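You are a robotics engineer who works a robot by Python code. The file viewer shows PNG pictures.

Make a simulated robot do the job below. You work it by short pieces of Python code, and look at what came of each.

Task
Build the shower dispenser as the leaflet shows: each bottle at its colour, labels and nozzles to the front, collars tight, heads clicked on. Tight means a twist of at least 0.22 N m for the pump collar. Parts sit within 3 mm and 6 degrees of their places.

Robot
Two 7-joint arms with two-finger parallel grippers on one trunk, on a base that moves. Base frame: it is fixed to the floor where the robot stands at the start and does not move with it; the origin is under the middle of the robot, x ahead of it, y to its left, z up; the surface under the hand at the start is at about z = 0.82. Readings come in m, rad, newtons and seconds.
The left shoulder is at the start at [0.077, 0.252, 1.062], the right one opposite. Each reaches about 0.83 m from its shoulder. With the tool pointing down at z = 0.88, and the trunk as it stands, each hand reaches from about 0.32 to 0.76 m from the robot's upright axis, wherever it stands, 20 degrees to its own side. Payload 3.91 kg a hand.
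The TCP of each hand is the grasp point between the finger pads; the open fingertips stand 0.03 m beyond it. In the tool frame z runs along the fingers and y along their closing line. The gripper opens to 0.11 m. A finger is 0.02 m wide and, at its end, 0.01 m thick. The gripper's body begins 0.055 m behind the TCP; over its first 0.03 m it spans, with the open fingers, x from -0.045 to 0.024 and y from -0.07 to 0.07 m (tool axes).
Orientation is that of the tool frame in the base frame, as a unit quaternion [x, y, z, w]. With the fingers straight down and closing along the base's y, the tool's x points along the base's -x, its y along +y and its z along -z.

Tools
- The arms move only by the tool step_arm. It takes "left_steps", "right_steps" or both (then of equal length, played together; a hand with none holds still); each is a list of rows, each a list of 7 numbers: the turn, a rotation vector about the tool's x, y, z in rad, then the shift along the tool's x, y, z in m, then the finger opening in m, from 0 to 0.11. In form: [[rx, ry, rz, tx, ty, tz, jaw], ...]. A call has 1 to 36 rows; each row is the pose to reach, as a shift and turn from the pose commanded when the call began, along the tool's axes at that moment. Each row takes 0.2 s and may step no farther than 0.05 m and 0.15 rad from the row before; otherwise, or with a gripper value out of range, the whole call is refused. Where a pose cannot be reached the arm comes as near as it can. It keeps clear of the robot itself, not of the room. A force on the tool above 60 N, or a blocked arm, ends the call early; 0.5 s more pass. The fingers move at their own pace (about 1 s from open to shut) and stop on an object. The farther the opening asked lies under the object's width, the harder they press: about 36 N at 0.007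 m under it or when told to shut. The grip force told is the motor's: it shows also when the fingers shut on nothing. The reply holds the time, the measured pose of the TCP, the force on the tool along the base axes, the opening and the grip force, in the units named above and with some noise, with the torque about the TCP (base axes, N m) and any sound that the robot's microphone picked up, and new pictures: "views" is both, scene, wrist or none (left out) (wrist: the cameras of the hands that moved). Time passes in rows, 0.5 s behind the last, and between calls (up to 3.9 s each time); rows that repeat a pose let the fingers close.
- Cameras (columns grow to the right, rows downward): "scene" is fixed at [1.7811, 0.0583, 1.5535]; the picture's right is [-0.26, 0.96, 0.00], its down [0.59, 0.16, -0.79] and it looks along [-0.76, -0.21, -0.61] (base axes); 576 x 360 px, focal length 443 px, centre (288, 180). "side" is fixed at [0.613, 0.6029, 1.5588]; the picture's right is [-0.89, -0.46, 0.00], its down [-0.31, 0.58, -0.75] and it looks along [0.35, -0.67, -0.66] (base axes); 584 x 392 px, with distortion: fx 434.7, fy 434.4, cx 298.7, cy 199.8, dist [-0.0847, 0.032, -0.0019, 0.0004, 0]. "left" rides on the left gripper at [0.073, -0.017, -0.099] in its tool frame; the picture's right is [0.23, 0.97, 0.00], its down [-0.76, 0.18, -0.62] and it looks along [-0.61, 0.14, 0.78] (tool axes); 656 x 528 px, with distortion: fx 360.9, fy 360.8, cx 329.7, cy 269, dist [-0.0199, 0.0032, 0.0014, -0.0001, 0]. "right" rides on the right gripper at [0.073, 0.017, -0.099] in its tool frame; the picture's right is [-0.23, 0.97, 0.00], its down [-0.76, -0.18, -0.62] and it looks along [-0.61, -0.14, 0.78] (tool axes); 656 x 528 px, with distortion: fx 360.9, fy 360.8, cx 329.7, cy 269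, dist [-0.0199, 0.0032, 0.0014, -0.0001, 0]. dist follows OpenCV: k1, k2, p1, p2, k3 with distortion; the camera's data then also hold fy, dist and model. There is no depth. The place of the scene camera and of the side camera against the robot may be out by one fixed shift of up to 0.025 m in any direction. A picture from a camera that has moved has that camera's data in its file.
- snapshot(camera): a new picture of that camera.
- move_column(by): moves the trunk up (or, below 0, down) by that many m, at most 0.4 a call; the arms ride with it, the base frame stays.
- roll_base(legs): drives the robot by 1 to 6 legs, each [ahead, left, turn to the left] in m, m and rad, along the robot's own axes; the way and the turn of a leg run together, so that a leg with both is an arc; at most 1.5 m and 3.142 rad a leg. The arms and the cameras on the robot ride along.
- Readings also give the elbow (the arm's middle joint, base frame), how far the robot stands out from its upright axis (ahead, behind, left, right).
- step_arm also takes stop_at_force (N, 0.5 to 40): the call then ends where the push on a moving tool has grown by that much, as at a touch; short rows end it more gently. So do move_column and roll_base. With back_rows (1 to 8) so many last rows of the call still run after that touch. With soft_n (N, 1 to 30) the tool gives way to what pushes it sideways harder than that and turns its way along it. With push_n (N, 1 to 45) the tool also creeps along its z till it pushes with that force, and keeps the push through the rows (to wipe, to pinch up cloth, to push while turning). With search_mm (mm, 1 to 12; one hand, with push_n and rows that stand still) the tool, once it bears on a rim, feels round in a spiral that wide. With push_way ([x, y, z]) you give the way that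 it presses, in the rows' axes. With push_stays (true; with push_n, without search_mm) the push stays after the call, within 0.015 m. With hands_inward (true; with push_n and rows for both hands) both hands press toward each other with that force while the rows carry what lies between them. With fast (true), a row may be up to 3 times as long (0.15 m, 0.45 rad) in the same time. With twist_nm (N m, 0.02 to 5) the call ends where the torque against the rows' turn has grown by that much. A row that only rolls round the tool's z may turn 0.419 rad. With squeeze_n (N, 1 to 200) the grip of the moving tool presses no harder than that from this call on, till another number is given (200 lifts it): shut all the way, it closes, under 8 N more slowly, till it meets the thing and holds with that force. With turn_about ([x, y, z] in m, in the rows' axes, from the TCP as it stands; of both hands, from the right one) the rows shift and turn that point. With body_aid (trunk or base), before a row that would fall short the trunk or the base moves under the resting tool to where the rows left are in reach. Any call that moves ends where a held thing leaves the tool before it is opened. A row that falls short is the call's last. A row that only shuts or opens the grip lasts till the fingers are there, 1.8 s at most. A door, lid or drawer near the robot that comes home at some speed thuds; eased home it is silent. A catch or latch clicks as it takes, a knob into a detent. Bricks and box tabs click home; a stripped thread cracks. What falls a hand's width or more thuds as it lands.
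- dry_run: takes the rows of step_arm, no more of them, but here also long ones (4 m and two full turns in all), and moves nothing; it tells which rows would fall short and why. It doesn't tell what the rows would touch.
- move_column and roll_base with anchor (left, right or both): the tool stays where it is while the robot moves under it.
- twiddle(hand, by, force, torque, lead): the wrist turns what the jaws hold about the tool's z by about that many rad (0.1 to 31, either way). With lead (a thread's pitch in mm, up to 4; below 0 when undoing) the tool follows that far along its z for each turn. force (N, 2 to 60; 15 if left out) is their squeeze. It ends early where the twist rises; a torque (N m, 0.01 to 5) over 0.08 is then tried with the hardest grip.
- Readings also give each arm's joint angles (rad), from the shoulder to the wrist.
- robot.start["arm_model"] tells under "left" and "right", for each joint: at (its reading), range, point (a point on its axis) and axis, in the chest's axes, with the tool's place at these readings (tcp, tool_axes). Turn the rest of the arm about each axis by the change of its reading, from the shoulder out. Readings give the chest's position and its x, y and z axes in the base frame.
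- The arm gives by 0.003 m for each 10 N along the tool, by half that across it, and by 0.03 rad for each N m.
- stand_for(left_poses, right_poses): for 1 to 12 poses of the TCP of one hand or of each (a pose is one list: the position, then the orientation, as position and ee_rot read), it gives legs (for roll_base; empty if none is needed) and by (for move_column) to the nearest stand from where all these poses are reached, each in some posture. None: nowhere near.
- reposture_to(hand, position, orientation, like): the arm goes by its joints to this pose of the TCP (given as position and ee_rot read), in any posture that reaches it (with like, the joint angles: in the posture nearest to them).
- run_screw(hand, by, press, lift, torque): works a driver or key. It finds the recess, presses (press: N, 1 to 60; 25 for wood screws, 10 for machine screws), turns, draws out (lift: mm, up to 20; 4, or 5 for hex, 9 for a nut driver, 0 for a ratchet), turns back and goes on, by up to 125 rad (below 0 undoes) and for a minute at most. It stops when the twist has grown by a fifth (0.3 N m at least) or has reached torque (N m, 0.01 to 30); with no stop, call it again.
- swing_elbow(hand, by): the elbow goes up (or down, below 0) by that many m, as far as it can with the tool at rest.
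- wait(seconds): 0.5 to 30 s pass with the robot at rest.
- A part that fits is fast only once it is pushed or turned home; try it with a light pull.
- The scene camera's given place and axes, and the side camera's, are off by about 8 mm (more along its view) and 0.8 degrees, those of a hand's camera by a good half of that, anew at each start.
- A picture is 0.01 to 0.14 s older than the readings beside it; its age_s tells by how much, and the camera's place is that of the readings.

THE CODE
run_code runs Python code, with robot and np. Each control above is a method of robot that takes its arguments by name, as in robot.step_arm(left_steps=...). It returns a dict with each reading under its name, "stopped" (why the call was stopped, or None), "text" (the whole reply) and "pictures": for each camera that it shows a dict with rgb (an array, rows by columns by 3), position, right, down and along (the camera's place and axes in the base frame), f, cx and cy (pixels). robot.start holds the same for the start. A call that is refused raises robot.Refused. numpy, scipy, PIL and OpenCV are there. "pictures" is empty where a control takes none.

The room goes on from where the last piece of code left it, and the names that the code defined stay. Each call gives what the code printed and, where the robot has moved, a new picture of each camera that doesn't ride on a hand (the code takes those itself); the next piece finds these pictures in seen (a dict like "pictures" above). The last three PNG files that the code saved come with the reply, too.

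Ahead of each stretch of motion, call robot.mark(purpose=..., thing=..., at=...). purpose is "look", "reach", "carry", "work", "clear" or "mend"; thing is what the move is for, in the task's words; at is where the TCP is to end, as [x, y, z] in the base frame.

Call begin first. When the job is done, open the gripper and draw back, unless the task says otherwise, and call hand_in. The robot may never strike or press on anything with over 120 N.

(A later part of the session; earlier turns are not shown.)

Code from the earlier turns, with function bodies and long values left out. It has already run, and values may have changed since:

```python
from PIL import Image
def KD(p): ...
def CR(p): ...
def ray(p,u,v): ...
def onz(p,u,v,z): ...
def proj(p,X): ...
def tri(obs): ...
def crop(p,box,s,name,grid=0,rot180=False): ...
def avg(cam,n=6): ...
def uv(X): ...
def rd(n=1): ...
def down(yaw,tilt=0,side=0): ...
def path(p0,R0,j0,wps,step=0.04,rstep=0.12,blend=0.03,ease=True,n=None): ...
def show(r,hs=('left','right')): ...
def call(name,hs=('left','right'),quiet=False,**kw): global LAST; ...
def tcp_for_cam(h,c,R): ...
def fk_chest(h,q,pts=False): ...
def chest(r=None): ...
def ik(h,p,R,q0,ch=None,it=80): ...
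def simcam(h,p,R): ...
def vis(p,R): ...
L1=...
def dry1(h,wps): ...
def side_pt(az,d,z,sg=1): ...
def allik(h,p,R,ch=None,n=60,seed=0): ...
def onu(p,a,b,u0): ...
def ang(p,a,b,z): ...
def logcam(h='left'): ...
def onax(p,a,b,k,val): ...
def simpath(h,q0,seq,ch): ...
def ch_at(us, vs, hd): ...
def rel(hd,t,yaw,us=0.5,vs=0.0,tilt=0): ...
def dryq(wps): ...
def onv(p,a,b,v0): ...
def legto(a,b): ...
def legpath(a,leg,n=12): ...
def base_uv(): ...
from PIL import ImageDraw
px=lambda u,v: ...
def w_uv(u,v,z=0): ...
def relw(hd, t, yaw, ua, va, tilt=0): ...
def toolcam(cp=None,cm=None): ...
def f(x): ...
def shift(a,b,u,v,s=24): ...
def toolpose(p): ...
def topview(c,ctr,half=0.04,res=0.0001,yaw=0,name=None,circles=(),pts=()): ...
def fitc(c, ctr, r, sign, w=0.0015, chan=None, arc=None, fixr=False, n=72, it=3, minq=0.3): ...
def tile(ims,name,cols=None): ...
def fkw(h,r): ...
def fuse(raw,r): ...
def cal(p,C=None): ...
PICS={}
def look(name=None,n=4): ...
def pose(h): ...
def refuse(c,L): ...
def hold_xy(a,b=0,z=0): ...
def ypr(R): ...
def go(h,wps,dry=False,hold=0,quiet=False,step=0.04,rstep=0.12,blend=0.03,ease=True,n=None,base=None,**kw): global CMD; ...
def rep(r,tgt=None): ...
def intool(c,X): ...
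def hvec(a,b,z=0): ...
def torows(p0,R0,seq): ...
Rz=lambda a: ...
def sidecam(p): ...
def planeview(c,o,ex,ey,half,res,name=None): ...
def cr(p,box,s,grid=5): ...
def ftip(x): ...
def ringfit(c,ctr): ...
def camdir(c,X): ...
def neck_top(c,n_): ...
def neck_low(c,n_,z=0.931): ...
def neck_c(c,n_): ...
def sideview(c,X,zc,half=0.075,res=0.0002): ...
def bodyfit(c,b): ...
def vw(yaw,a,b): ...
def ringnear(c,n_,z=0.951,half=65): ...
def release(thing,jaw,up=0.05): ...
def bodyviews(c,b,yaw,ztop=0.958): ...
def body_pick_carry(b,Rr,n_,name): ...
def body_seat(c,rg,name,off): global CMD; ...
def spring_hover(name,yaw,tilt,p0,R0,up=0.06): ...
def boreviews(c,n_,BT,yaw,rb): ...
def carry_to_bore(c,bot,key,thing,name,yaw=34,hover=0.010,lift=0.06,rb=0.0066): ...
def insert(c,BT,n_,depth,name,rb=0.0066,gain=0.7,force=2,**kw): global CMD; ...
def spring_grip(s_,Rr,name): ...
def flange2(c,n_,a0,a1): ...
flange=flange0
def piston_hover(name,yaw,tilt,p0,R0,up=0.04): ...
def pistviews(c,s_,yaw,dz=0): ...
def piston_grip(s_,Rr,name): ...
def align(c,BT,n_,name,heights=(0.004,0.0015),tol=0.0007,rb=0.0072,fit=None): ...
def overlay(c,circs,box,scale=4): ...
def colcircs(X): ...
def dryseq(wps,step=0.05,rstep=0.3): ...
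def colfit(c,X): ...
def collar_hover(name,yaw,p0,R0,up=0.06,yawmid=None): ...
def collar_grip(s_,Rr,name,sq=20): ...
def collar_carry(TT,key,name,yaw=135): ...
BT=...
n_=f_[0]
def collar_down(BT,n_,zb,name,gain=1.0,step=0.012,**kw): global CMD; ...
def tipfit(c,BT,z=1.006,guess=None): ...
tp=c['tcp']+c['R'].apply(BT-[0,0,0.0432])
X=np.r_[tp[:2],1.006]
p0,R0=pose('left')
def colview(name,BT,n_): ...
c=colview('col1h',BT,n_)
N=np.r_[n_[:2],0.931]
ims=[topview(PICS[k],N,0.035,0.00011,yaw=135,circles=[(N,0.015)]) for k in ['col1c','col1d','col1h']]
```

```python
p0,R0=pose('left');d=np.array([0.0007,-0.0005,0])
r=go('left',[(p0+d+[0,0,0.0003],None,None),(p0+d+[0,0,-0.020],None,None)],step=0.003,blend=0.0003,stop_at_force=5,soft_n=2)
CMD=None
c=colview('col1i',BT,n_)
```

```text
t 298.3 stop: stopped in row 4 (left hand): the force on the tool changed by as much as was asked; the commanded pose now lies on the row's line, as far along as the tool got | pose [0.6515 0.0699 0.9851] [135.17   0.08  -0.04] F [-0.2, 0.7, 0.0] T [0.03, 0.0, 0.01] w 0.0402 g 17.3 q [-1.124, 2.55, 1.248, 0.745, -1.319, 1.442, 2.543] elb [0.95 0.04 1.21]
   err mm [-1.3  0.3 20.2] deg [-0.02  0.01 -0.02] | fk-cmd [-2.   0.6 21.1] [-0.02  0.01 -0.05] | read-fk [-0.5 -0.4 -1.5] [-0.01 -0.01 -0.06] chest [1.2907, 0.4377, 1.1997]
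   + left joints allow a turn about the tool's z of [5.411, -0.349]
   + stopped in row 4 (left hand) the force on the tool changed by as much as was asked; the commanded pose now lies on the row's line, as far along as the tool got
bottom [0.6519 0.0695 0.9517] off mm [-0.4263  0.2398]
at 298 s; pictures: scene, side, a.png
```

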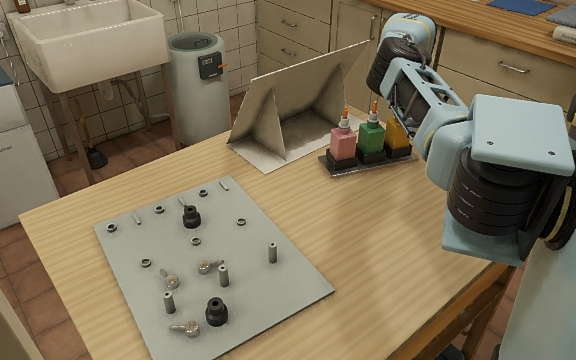

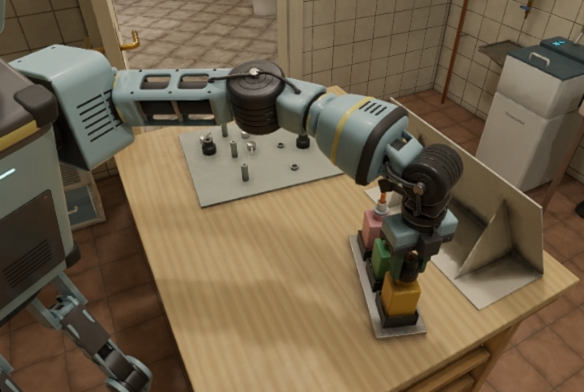

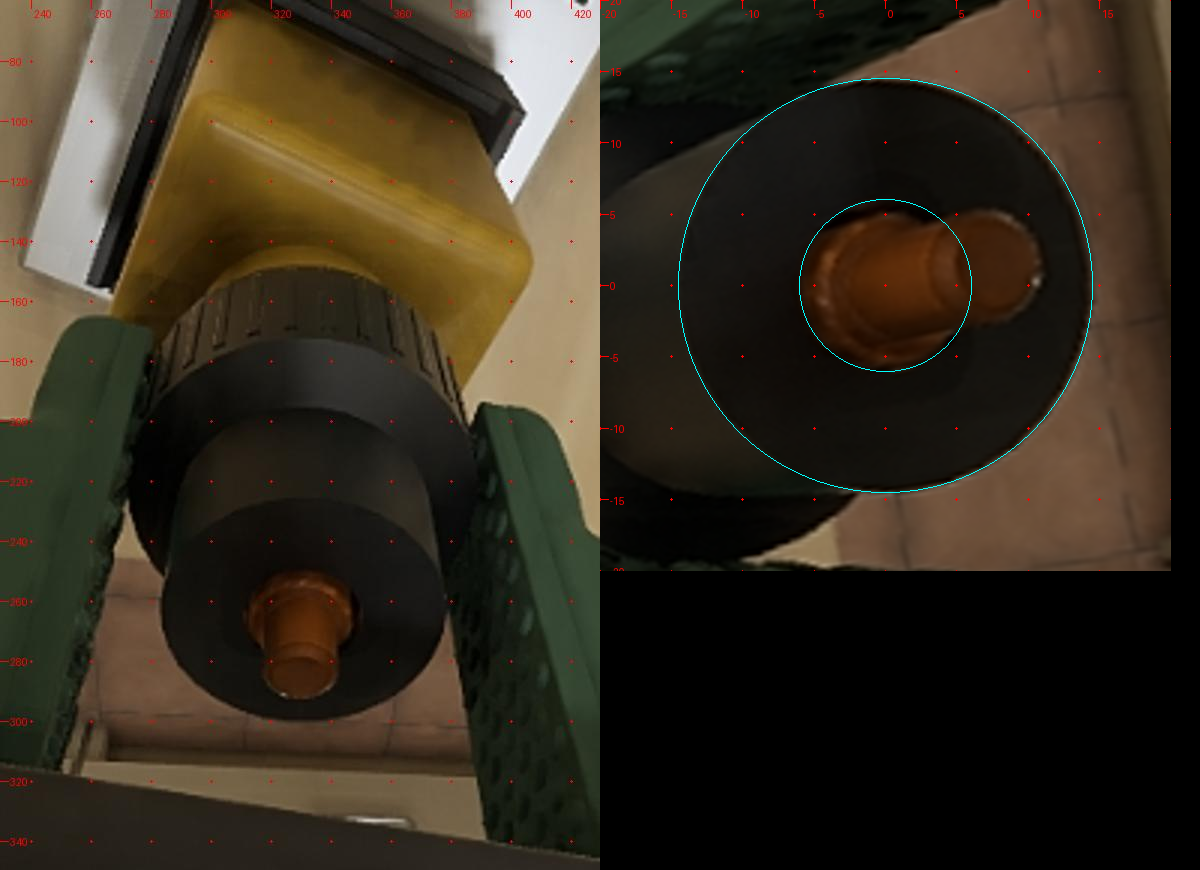

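```python
robot.mark(purpose='work',thing='pump collar',at=[0.6525,0.0695,0.973])
r=call('step_arm','left',True,left_steps=[[0,0,0,0,0,0,0.0]]*3,push_n=6,search_mm=3);CMD=None
rep(r);c=colview('col1j',BT,n_)
```

```text
t 315.3 stop: None | pose [0.6541 0.072  0.9821] [135.92  -0.61  -0.26] F [-0.7, -1.0, 4.6] T [0.05, 0.0, -0.02] w 0.0402 g 17.5 q [-1.103, 2.543, 1.182, 0.775, -1.262, 1.403, 2.564] elb [0.96 0.04 1.21]
   + left_mean force [0.27, -0.01, 5.68]
   + left joints allow a turn about the tool's z of [5.585, -0.349]
   + the left tool went since the first touch [0.002, 0.0021, -0.0036]
bottom [0.6543 0.0721 0.9488] off mm [2.0102 2.7703]
at 315 s; pictures: scene, side, a.png
```

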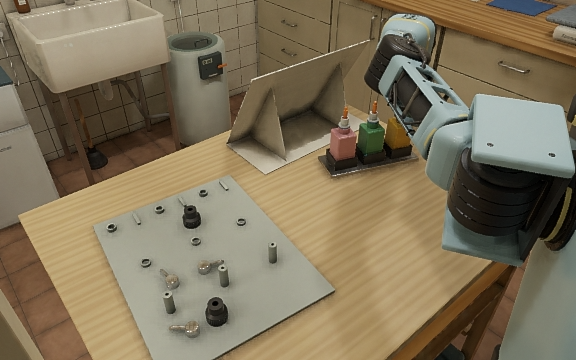

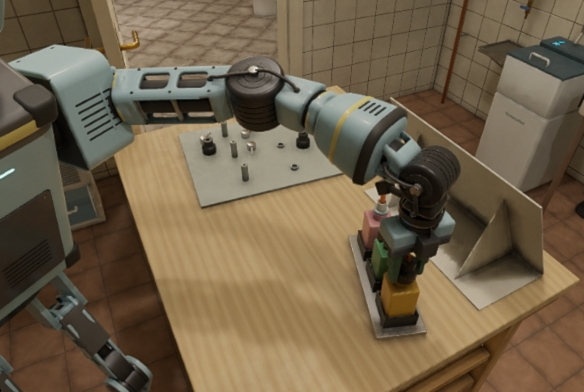

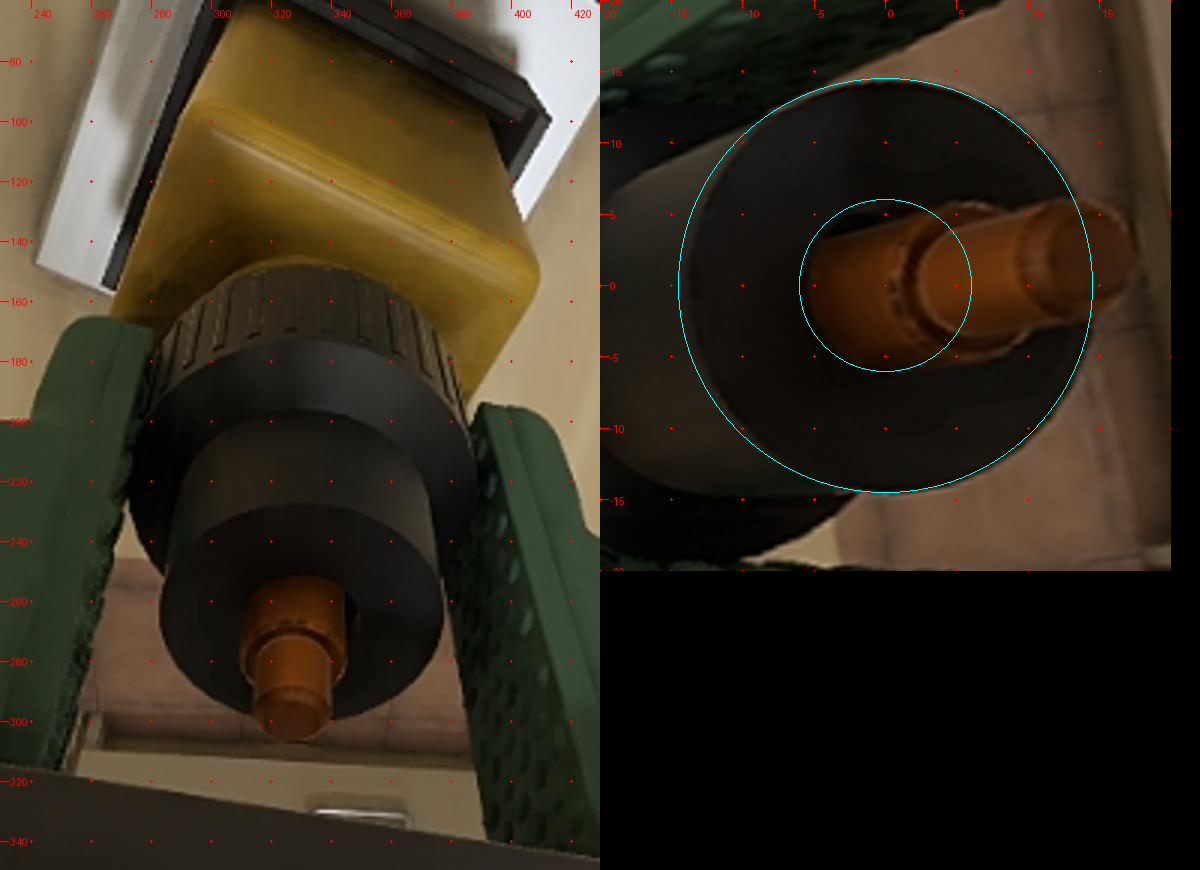

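```python
print([k for k in PICS][:70])
N=np.r_[n_[:2],0.931]
ims=[topview(PICS[k],N,0.04,0.000125,yaw=135,circles=[(N,0.015)]) for k in ['col1c','col1i','col1j']]
tile(ims,'a.png')
N2=np.r_[n_[:2],0.865]
ims=[topview(PICS[k],N2,0.06,0.00019,yaw=135) for k in ['col1c','col1i','col1j']]
tile(ims,'b.png')
```

```text
['M3', 'Lc2', 'M1', 'yb1', 'yb2', 'Lf2', 'ys1', 'ys2', 'gb1', 'gb2', 'gs1', 'gs2', 'gs3', 'pb1', 'pb2', 'ps1', 'ps2', 'rc1', 'rc2', 'rc3', 'ry1', 'ry2', 'ry3', 'ry4', 'rb1', 'rb2', 'rb3', 'rg1', 'rg2', 'rg3', 'rg4', 'rg5', 'ra1', 'ra2', 'ra3', 'rp1', 'rp2', 'rp3', 'b1a', 'b1b', 'b1c', 'b1d', 'b1e', 'b1f', 'b2a', 'b2b', 'b2c', 'b2d', 'b2e', 'b2f', 'b3a', 'b3b', 'b3c', 'b3d', 'b3e', 'b3f', 'springBa', 'springBb', 'springBc', 'springBd', 'springBe', 'springBf', 'springBg', 'springCa', 'springCb', 'springCc', 'springCf', 'springCg', 'springAa', 'springAb']
at 315 s; pictures: a.png, b.png
```

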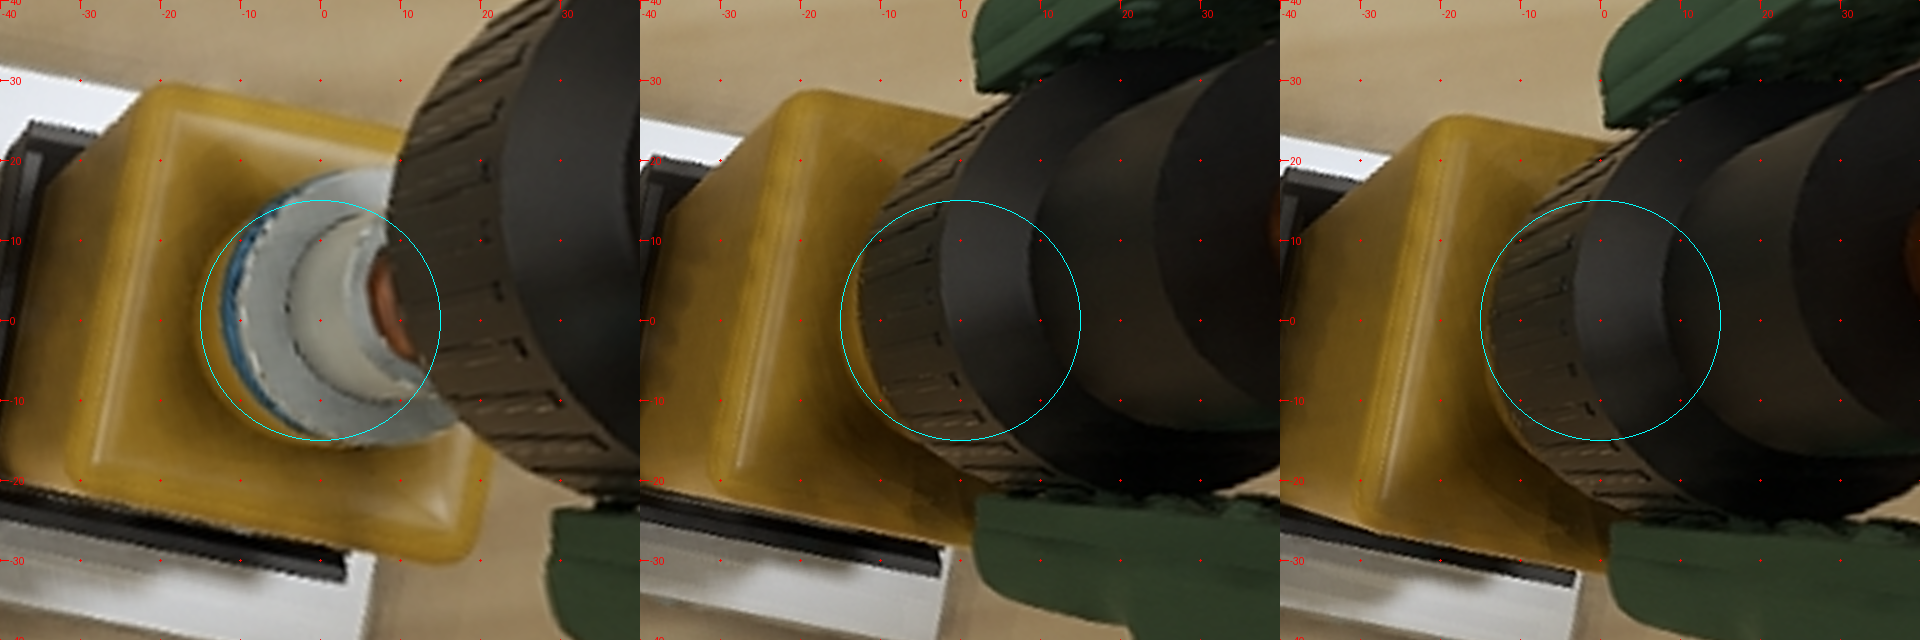

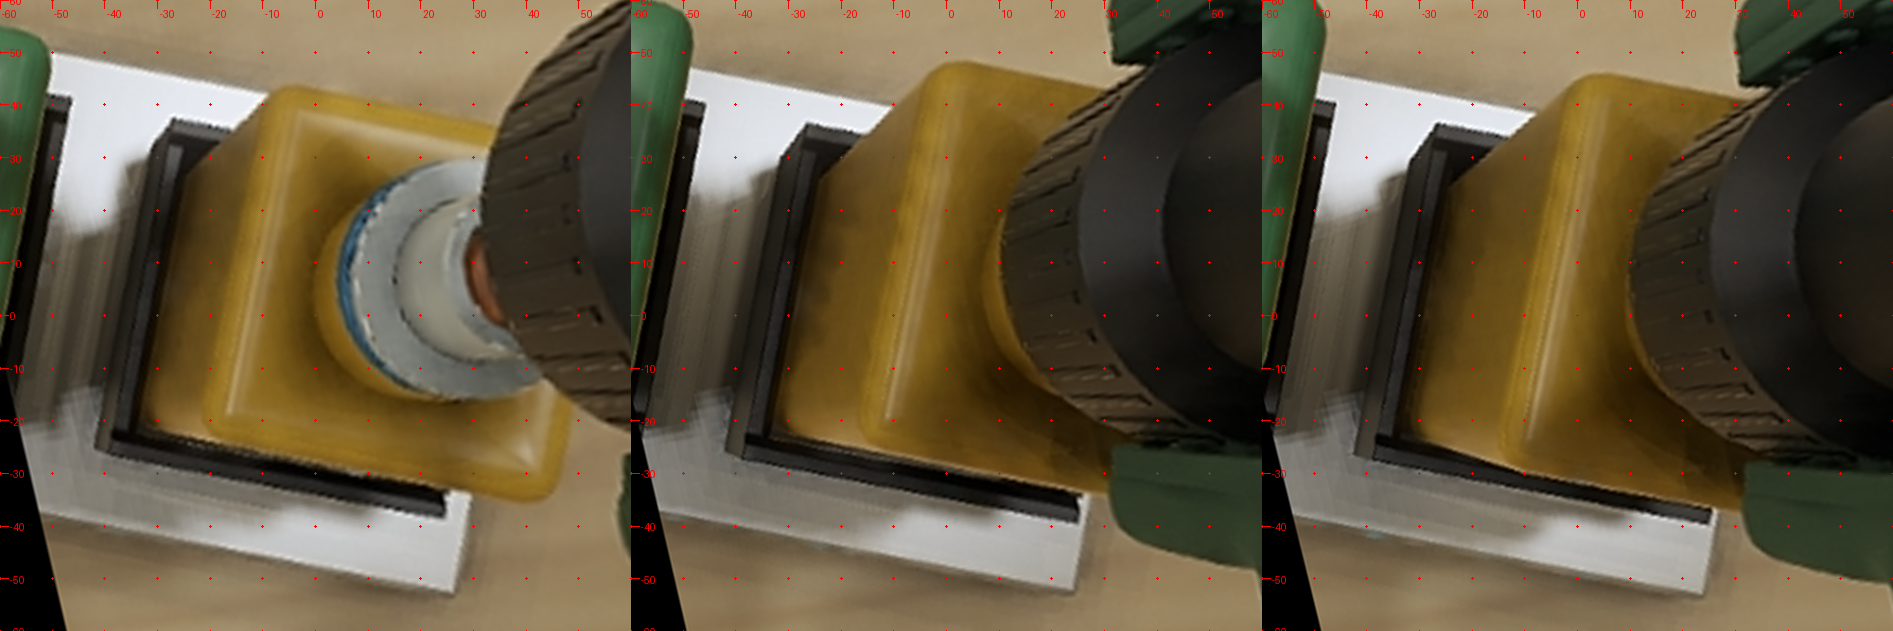

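```python
import glob,os
print(sorted([(os.path.basename(f)) for f in glob.glob('*.png')]))
tile([Image.fromarray(PICS[k]['rgb']) for k in ['Lc2','Lf2','ps1']],'a.png')
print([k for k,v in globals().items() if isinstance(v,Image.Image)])
```

```text
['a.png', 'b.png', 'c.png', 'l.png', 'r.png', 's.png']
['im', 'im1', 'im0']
at 315 s; pictures: a.png
```

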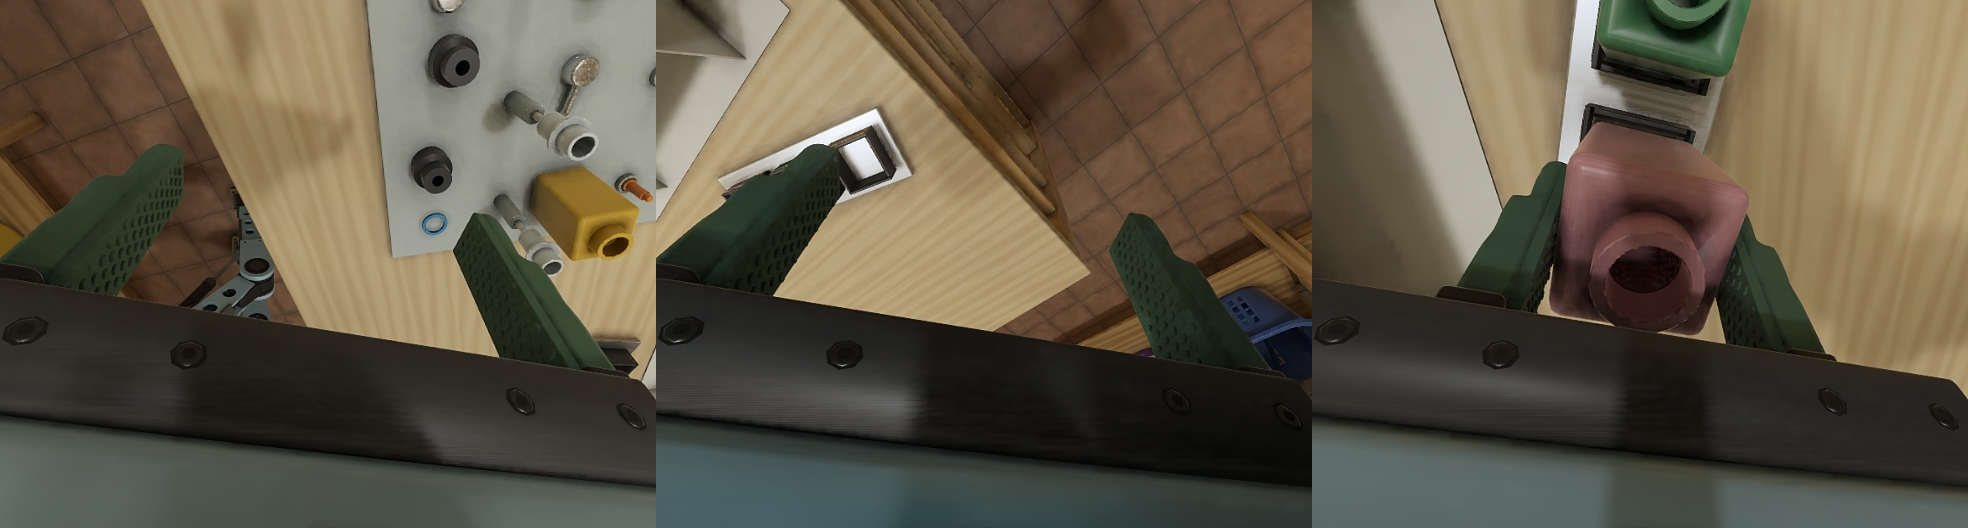

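```python
cands=[k for k,v in globals().items() if isinstance(v,dict) and 'rgb' in v]
print(cands)
cands2=[(k,list(v.keys())) for k,v in globals().items() if isinstance(v,dict) and any(isinstance(x,dict) and 'rgb' in x for x in v.values()) and k!='PICS']
print(cands2)
ims=[]
for k in cands:
    im_=Image.fromarray(globals()[k]['rgb']).resize((246,198));ImageDraw.Draw(im_).text((3,3),k,fill='red');ims.append(im_)
tile(ims,'a.png',8)
```

```text
['c', 'S0', 'D0', 'RA', 'L1', 'Lf', 'D1', 'S1', 'Lf2', 'Lc', 'S2', 'Lc2', 'Rc2', 'M1', 'M2', 'tc', 'M3', 'cg', 'Lf2c', 'c2', 'c1', 'pb', 'Dn', 'Sn', 'y1', 'PB', 'GB', 'YB', 'RB', 'cc']
[('seen', ['scene', 'side']), ('P', ['scene', 'side', 'left', 'right']), ('Lc2', ['position', 'right', 'down', 'along', 'f', 'cx', 'cy', 'fy', 'dist', 'model', 'age_s', 'rgb', 'raw', 'tcp', 'R']), ('M1', ['position', 'right', 'down', 'along', 'f', 'cx', 'cy', 'fy', 'dist', 'model', 'age_s', 'rgb', 'raw', 'tcp', 'R'])]
at 315 s; pictures: a.png
```

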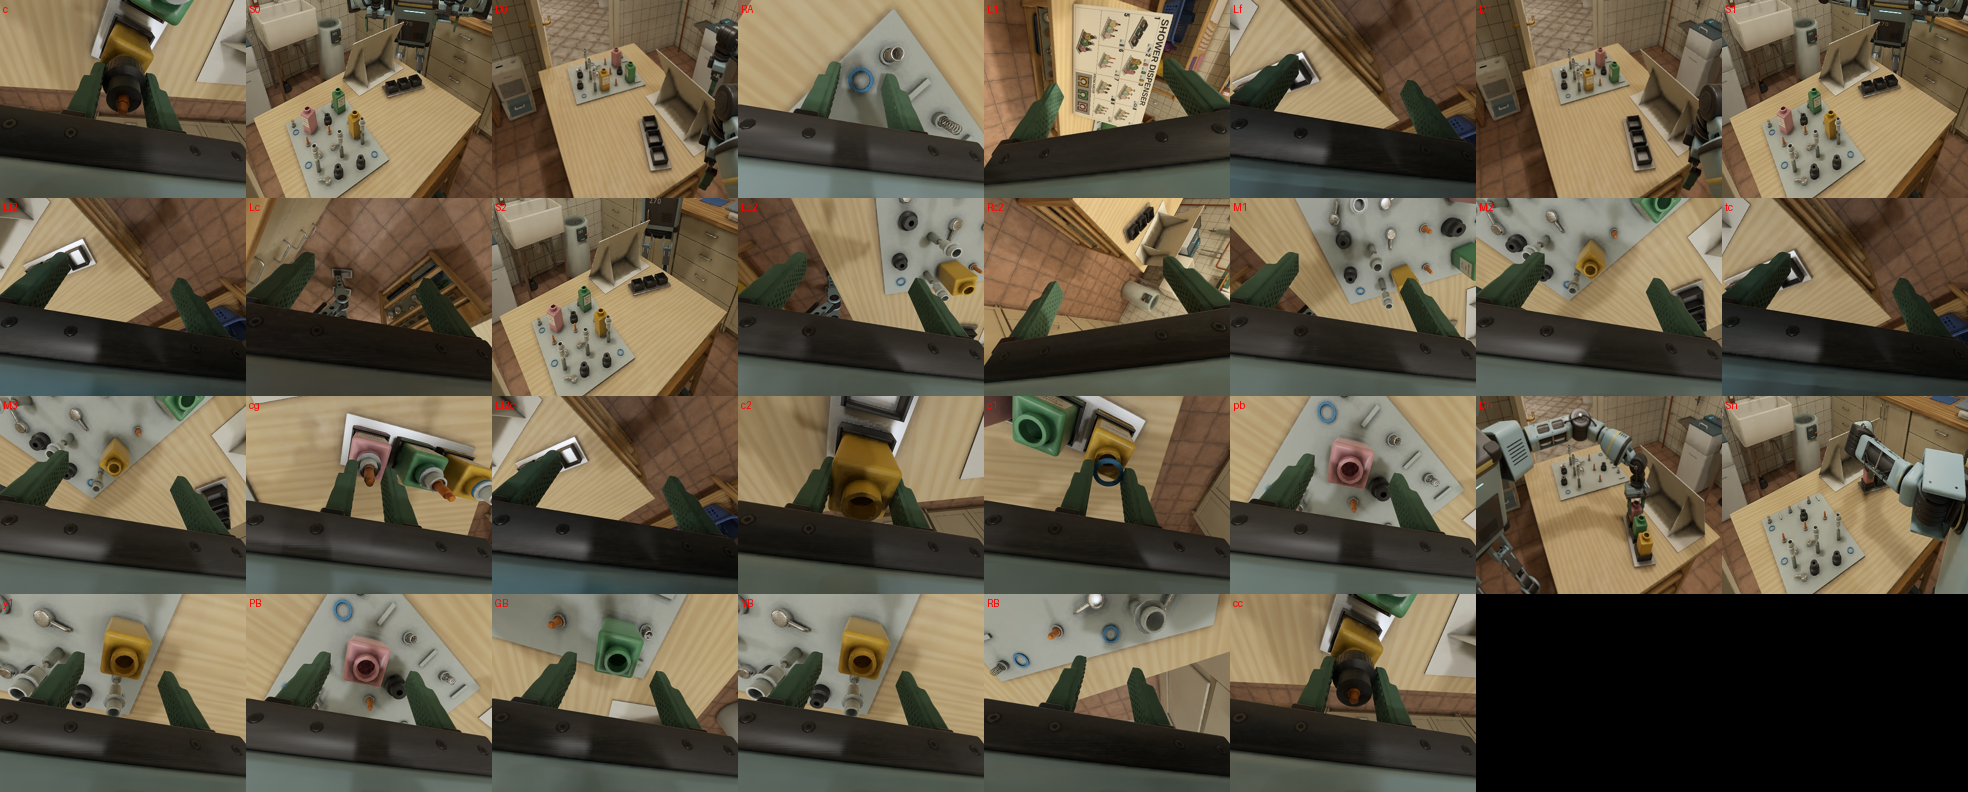

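```python
im_=Image.fromarray(L1['rgb']).crop((200,0,520,350)).rotate(100,Image.BICUBIC,expand=True)
im_=Image.fromarray(L1['rgb']).crop((200,0,520,350)).resize((320*4,350*4),Image.LANCZOS).rotate(100,Image.BICUBIC,expand=False)
im_.save('a.png')
```

```text
at 315 s; pictures: a.png
```

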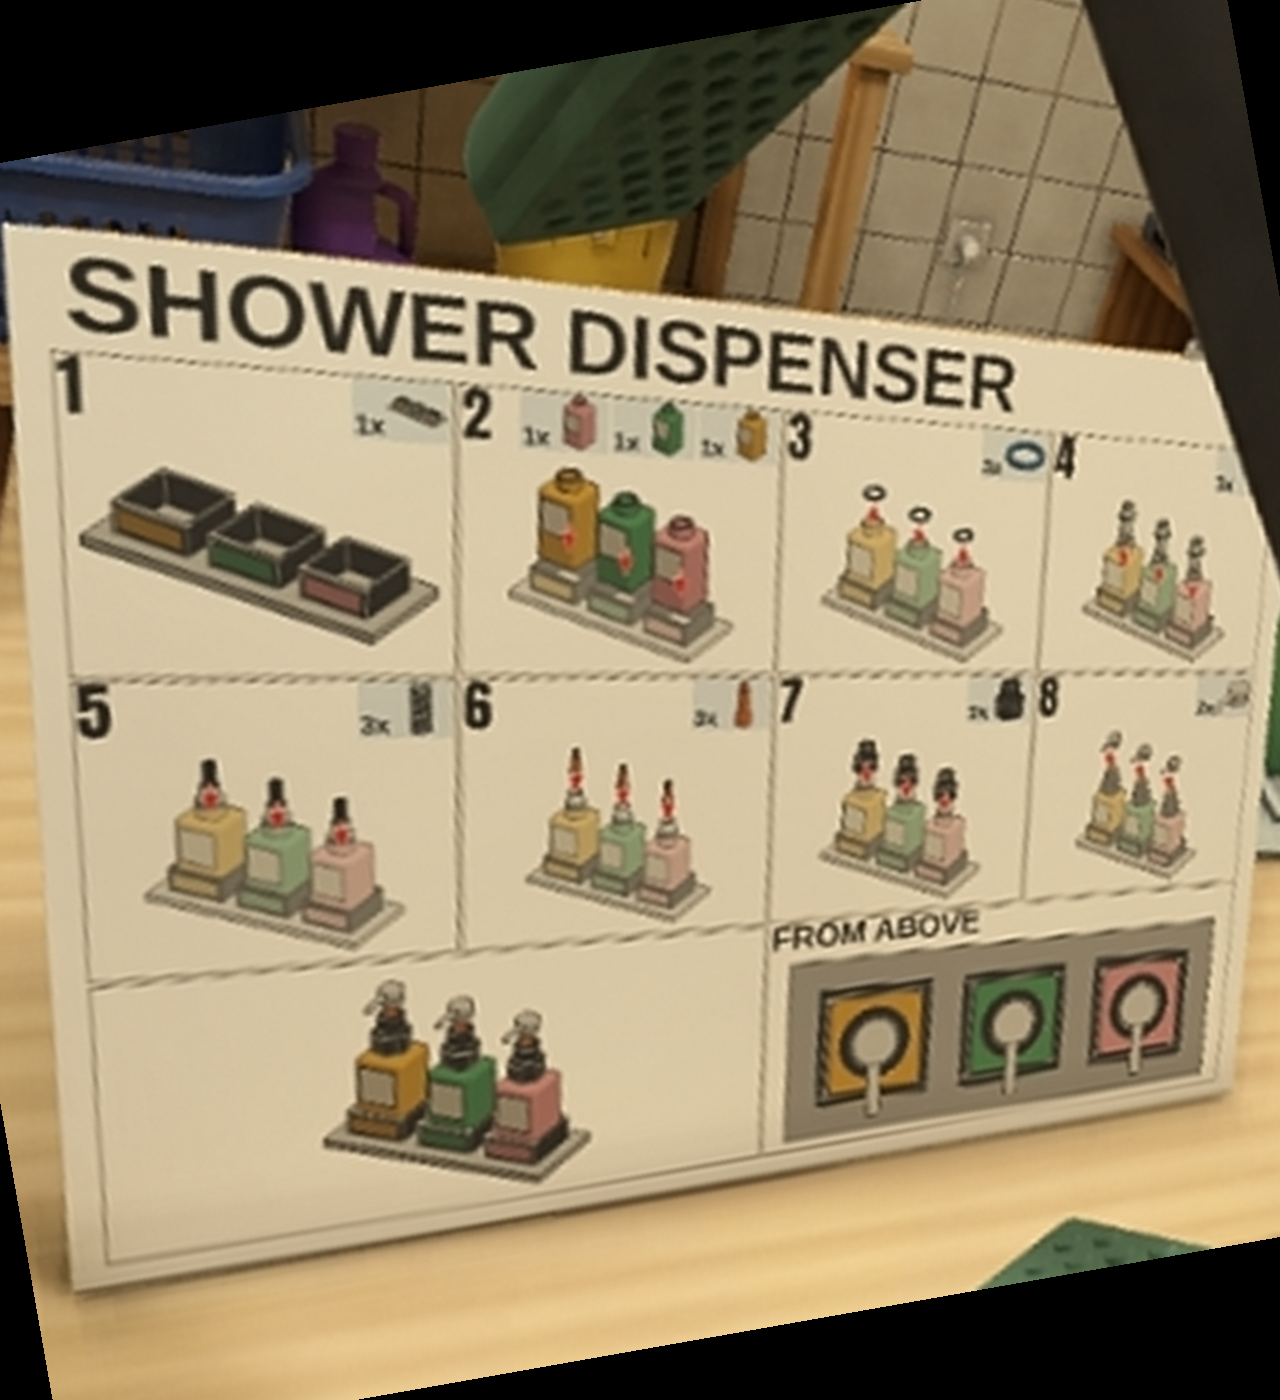

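```python
def gam(im,g=0.7): return Image.fromarray((255*(np.array(im)/255.)**g).astype('uint8'))
cc=PICS['col1c'];N=np.r_[n_[:2],0.9525]
ims=[topview(cc,N,0.022,0.00007,yaw=135,circles=[(N,0.0152)])]
cc=PICS['pistCr'];N1=flange(cc,n_)[0];N1[2]=0.9525
ims.append(topview(cc,N1,0.022,0.00007,yaw=135,circles=[(N1,0.0152)]))
cc=PICS['b1f'];N1=flange(cc,n_)[0];N1[2]=0.9525
ims.append(topview(cc,N1,0.022,0.00007,yaw=135,circles=[(N1,0.0152)]))
tile(ims,'a.png')
tile([gam(cr(PICS[k],(270,110,400,190),5,10)) for k in ['col1d','col1e','col1g','col1h','col1i','col1j']],'b.png',3)
```

```text
at 315 s; pictures: a.png, b.png
```

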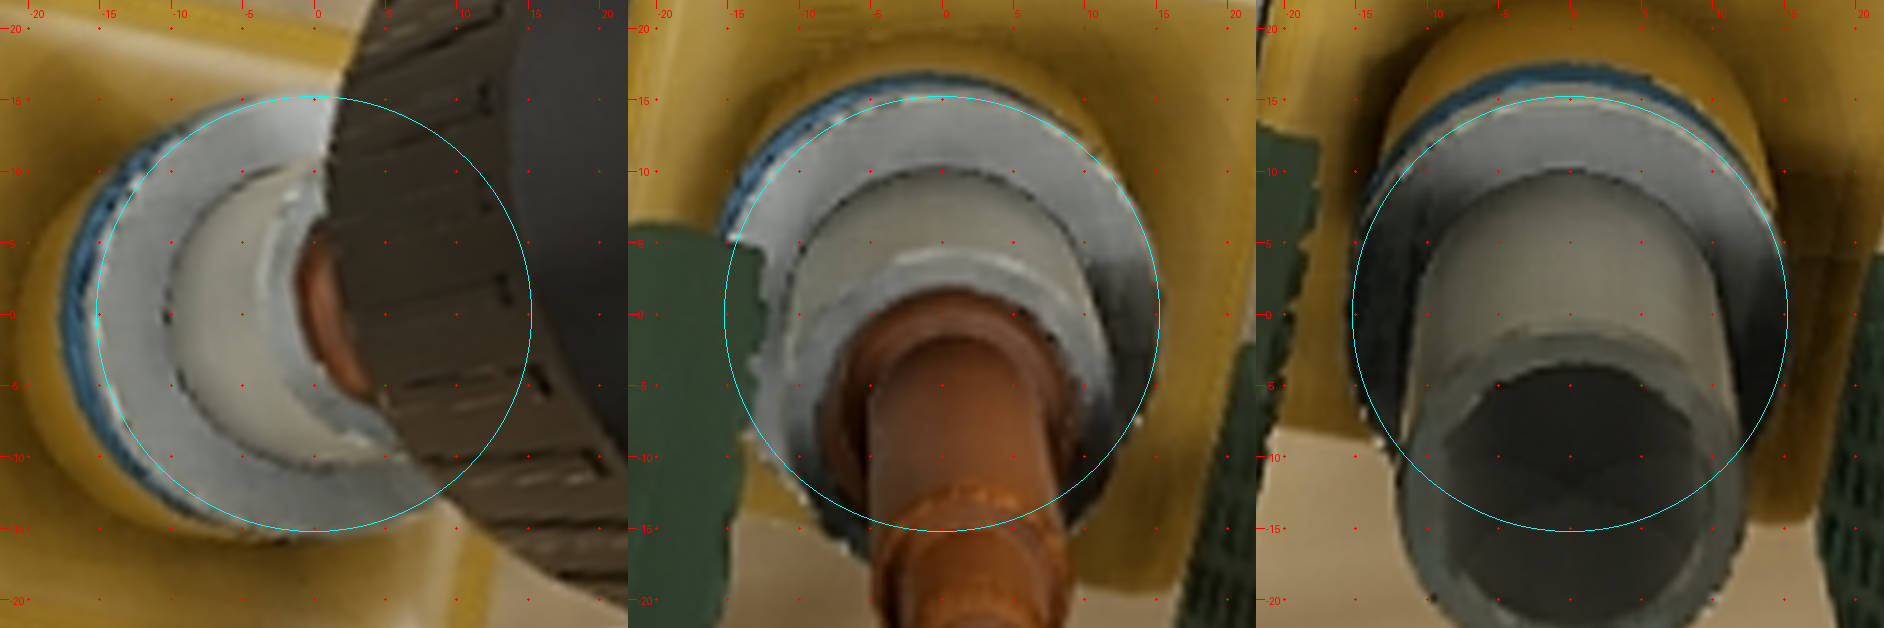

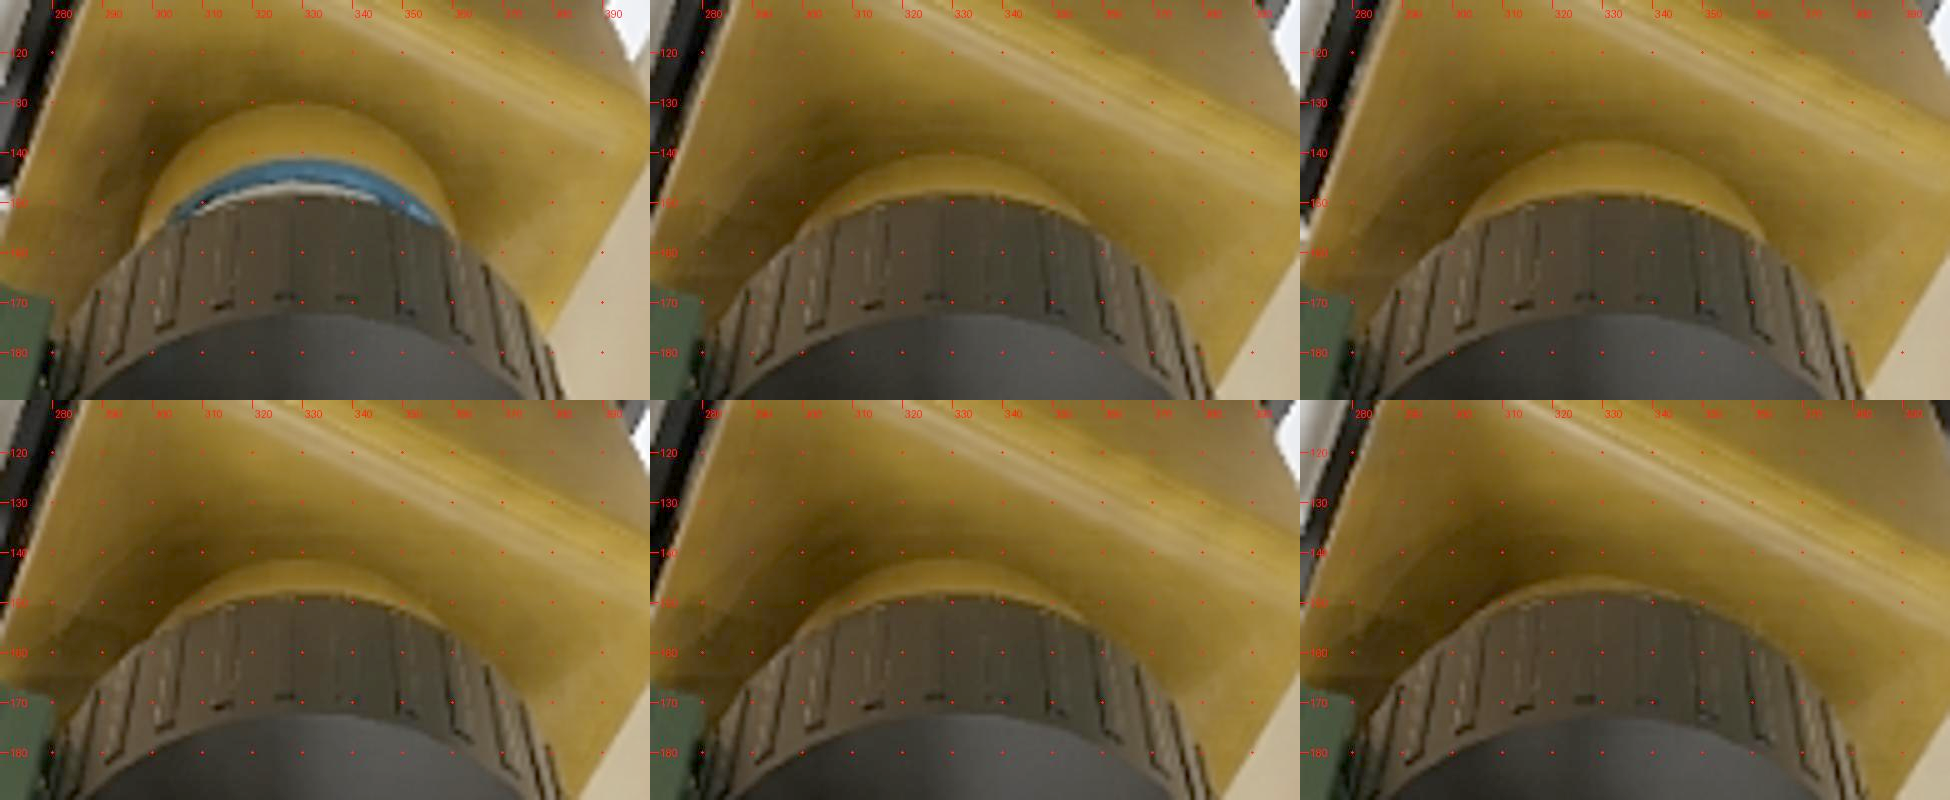

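```python
robot.mark(purpose='mend',thing='pump collar',at=[0.6525,0.0697,0.984])
p0,R0=pose('left')
r=go('left',[(p0+[-0.0003,-0.0004,0.0018],None,None),(p0+[-0.0015,-0.0023,0.0018],down(ypr(R0)[0],0),None)],n=4,hold=2)
c=colview('col1k',BT,n_)
N=np.r_[n_[:2],0.931]
tile([topview(PICS[k],N,0.04,0.000125,yaw=135,circles=[(N,0.015)]) for k in ['col1i','col1k']]+[gam(cr(c,(270,110,400,190),5,10))],'b.png')
```

```text
t 316.5 stop: None | pose [0.6519 0.0712 0.9821] [135.16   0.05   0.01] F [-1.1, 0.0, 5.0] T [0.11, 0.03, 0.05] w 0.0402 g 17.4 q [-1.105, 2.555, 1.176, 0.752, -1.262, 1.412, 2.543] elb [0.95 0.04 1.21]
   err mm [-0.7  1.5 -1.8] deg [-0.04 -0.03 -0.76] | fk-cmd [-0.9  1.3 -1.4] [-0.03 -0.08 -0.65] | read-fk [ 0.2  0.4 -0. ] [ 0.03  0.08 -0.19] chest [1.291, 0.438, 1.1998]
   + left_mean force [-0.76, -0.33, 4.75]
   + left joints allow a turn about the tool's z of [5.411, -0.349]
bottom [0.6523 0.0709 0.9487] off mm [0.0007 1.5587]
at 317 s; pictures: scene, side, a.png, b.png
```

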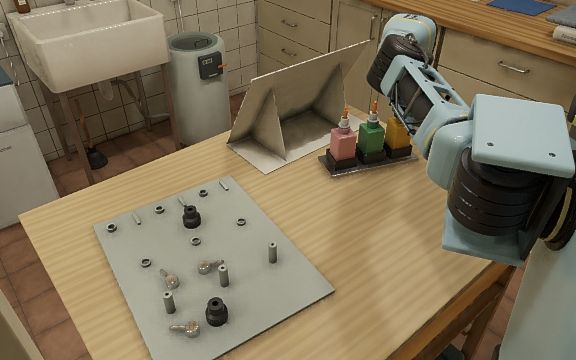

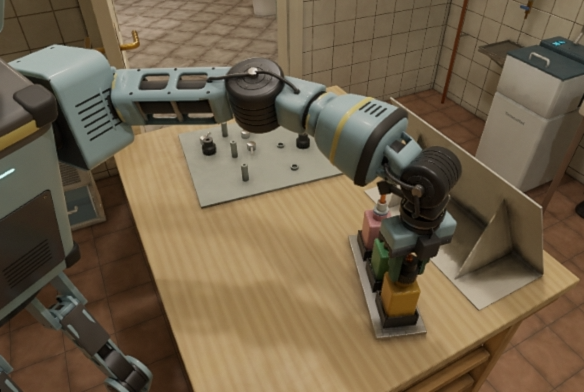

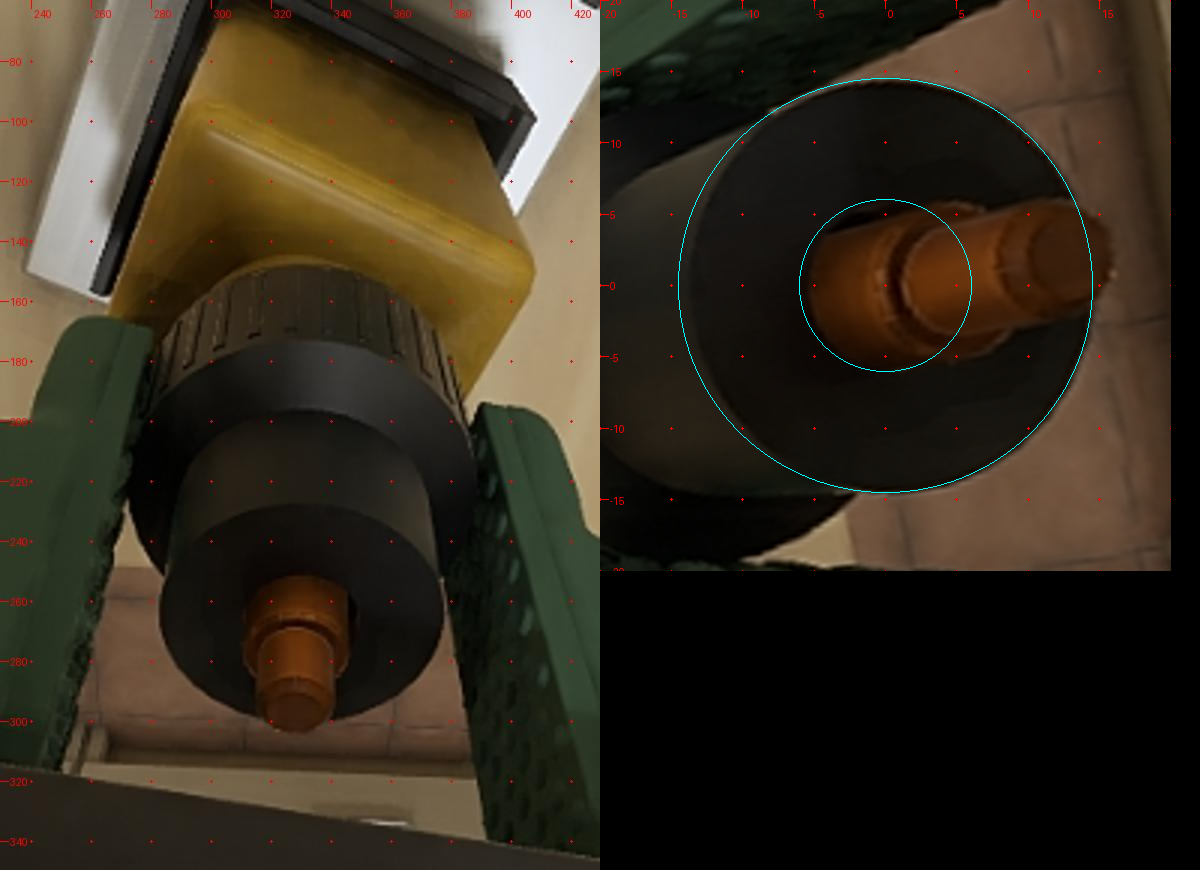

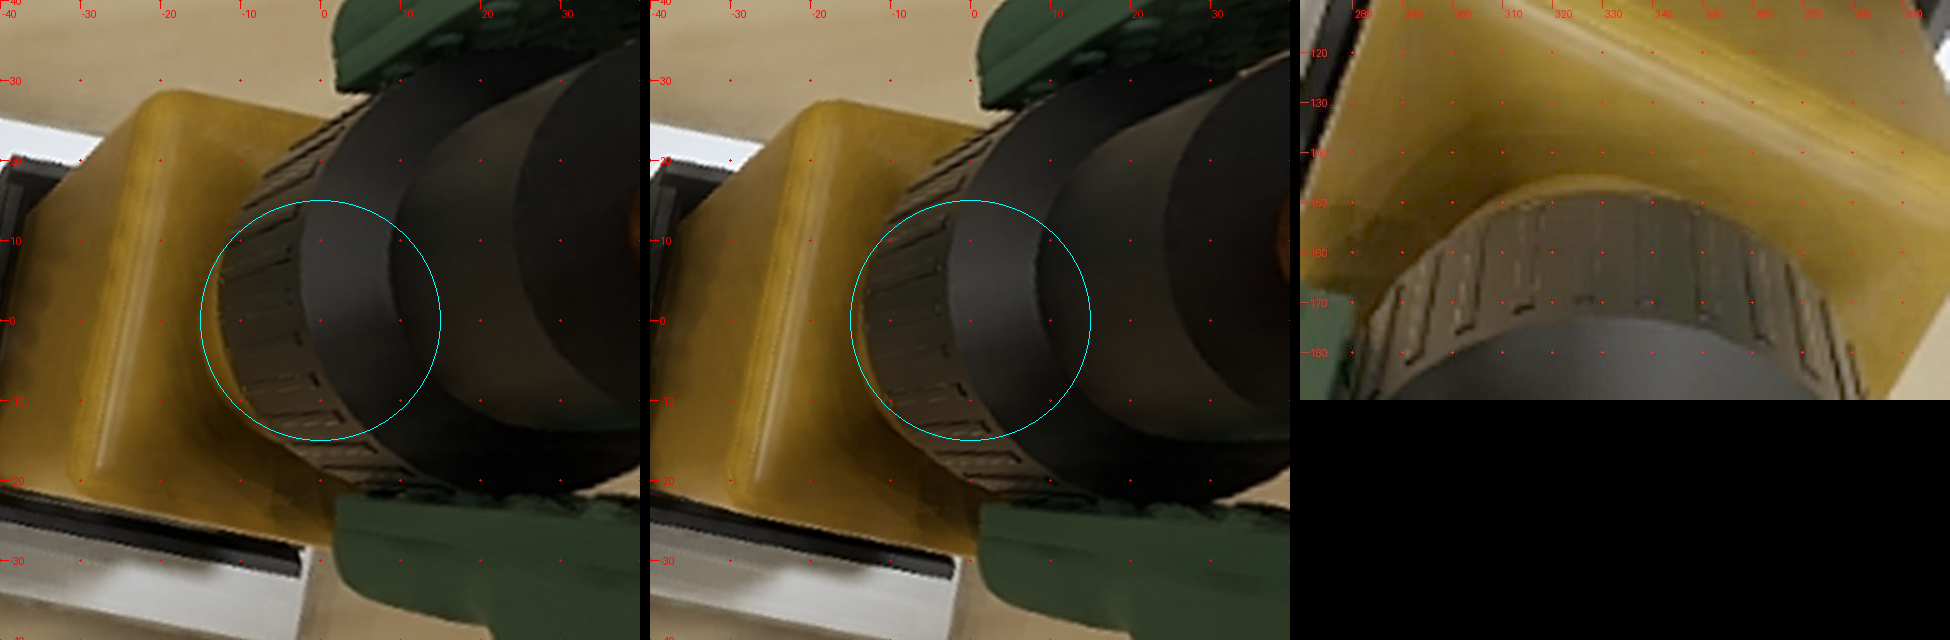

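```python
def arcfit(c,X,r,half,sign,chan,w=0.002):
    A=camdir(c,X);o=fitc(c,X,r,sign,w=w,chan=chan,arc=(A+180-half,A+180+half),fixr=True,it=4);return o[0],o[2]
def ab(v,yaw=135): A=np.radians(yaw);return np.round(np.array([v[0]*np.cos(A)+v[1]*np.sin(A),-v[0]*np.sin(A)+v[1]*np.cos(A)])*1000,2)
for k,half in [('col1c',65),('col1d',60),('col1e',42),('col1g',50),('col1h',42),('col1i',42),('col1j',25),('col1k',28)]:
    cc=PICS[k];bt=cc['tcp']+cc['R'].apply(BT)
    cb,e1=arcfit(cc,bt,0.02025,45,1,(0.6,0.4,0),w=0.0012)
    g=np.r_[bt[:2],0.931]
    if k in('col1j','col1k'): g=g+vw(135,0.5,-0.5)
    nb,e2=arcfit(cc,g,0.015,half,-1,(0.6,0.4,0),w=0.0015)
    print(k,'z %.4f'%bt[2],'collar rim - model',ab(cb-bt),round(e1,2),' neck base - model',ab(nb-bt),round(e2,2),' neck - rim',ab(nb-cb),'neck abs',ab(nb-n_))
for k in ['col1c','pistCr','b1f','b1e','pistCd0']:
    cc=PICS[k];N=np.r_[n_[:2],0.931]
    nb,e2=arcfit(cc,N,0.015,55,-1,(0.6,0.4,0),w=0.002)
    rg,e3=arcfit(cc,N+[0,0,0.017],0.015,55,-1,(-1,0,1),w=0.002)
    fl,e4=arcfit(cc,N+[0,0,0.020],0.0154,55,-1,(1,0,0),w=0.002)
    pb,e5=arcfit(cc,N+[0,0,0.022],0.0103,55,0,(1,1,1),w=0.0012)
    print(k,'neck',ab(nb-N),round(e2,2),'ring',ab(rg-N),round(e3,2),'flange',ab(fl-N),round(e4,2),'pump',ab(pb-N),round(e5,2))
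```

```text
col1c z 1.0110 collar rim - model [-0.25 -0.16] 0.05  neck base - model [-1.72 -1.18] 0.09  neck - rim [-1.48 -1.02] neck abs [-0.88 -0.34]
col1d z 0.9710 collar rim - model [-0.24 -0.15] 0.09  neck base - model [ 0.76 -0.52] 0.1  neck - rim [ 1.   -0.37] neck abs [ 0.43 -0.59]
col1e z 0.9567 collar rim - model [-0.24 -0.1 ] 0.06  neck base - model [ 0.64 -0.62] 0.06  neck - rim [ 0.88 -0.52] neck abs [ 0.43 -0.29]
col1g z 0.9593 collar rim - model [-0.23 -0.11] 0.05  neck base - model [0.16 0.43] 0.06  neck - rim [0.39 0.55] neck abs [-0.08 -1.21]
col1h z 0.9516 collar rim - model [-0.24 -0.05] 0.06  neck base - model [-0.76 -0.5 ] 0.04  neck - rim [-0.52 -0.46] neck abs [-0.54 -0.98]
col1i z 0.9517 collar rim - model [-0.24 -0.1 ] 0.06  neck base - model [-0.67 -1.  ] 0.05  neck - rim [-0.43 -0.9 ] neck abs [-0.2  -0.87]
col1j z 0.9488 collar rim - model [-0.54  0.05] 0.09  neck base - model [-0.03 -1.15] 0.05  neck - rim [ 0.51 -1.2 ] neck abs [ 0.51 -4.53]
col1k z 0.9487 collar rim - model [-0.46  0.02] 0.08  neck base - model [-0.27 -1.31] 0.04  neck - rim [ 0.18 -1.32] neck abs [ 0.83 -2.41]
col1c neck [-0.85 -0.35] 0.08 ring [-1.71 -0.06] 0.07 flange [-0.16 -0.21] 0.09 pump [-0.53 -0.21] 0.1
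pistCr neck [ 0.85 -0.57] 0.22 ring [-0.72  0.83] 0.07 flange [ 0.   -0.18] 0.09 pump [0.09 0.09] 0.09
b1f neck [0.04 0.08] 0.13 ring [-0.76  0.79] 0.07 flange [-0.55  0.05] 0.03 pump [-0.4  -0.02] 0.07
b1e neck [ 0.95 -0.71] 0.22 ring [-0.84  0.95] 0.07 flange [-0.59  0.24] 0.03 pump [-0.49  0.14] 0.09
pistCd0 neck [0.05 0.15] 0.17 ring [-0.76  0.78] 0.05 flange [ 0.16 -0.02] 0.08 pump [0.1  0.31] 0.07
at 317 s; pictures: none, as the robot has not moved
```

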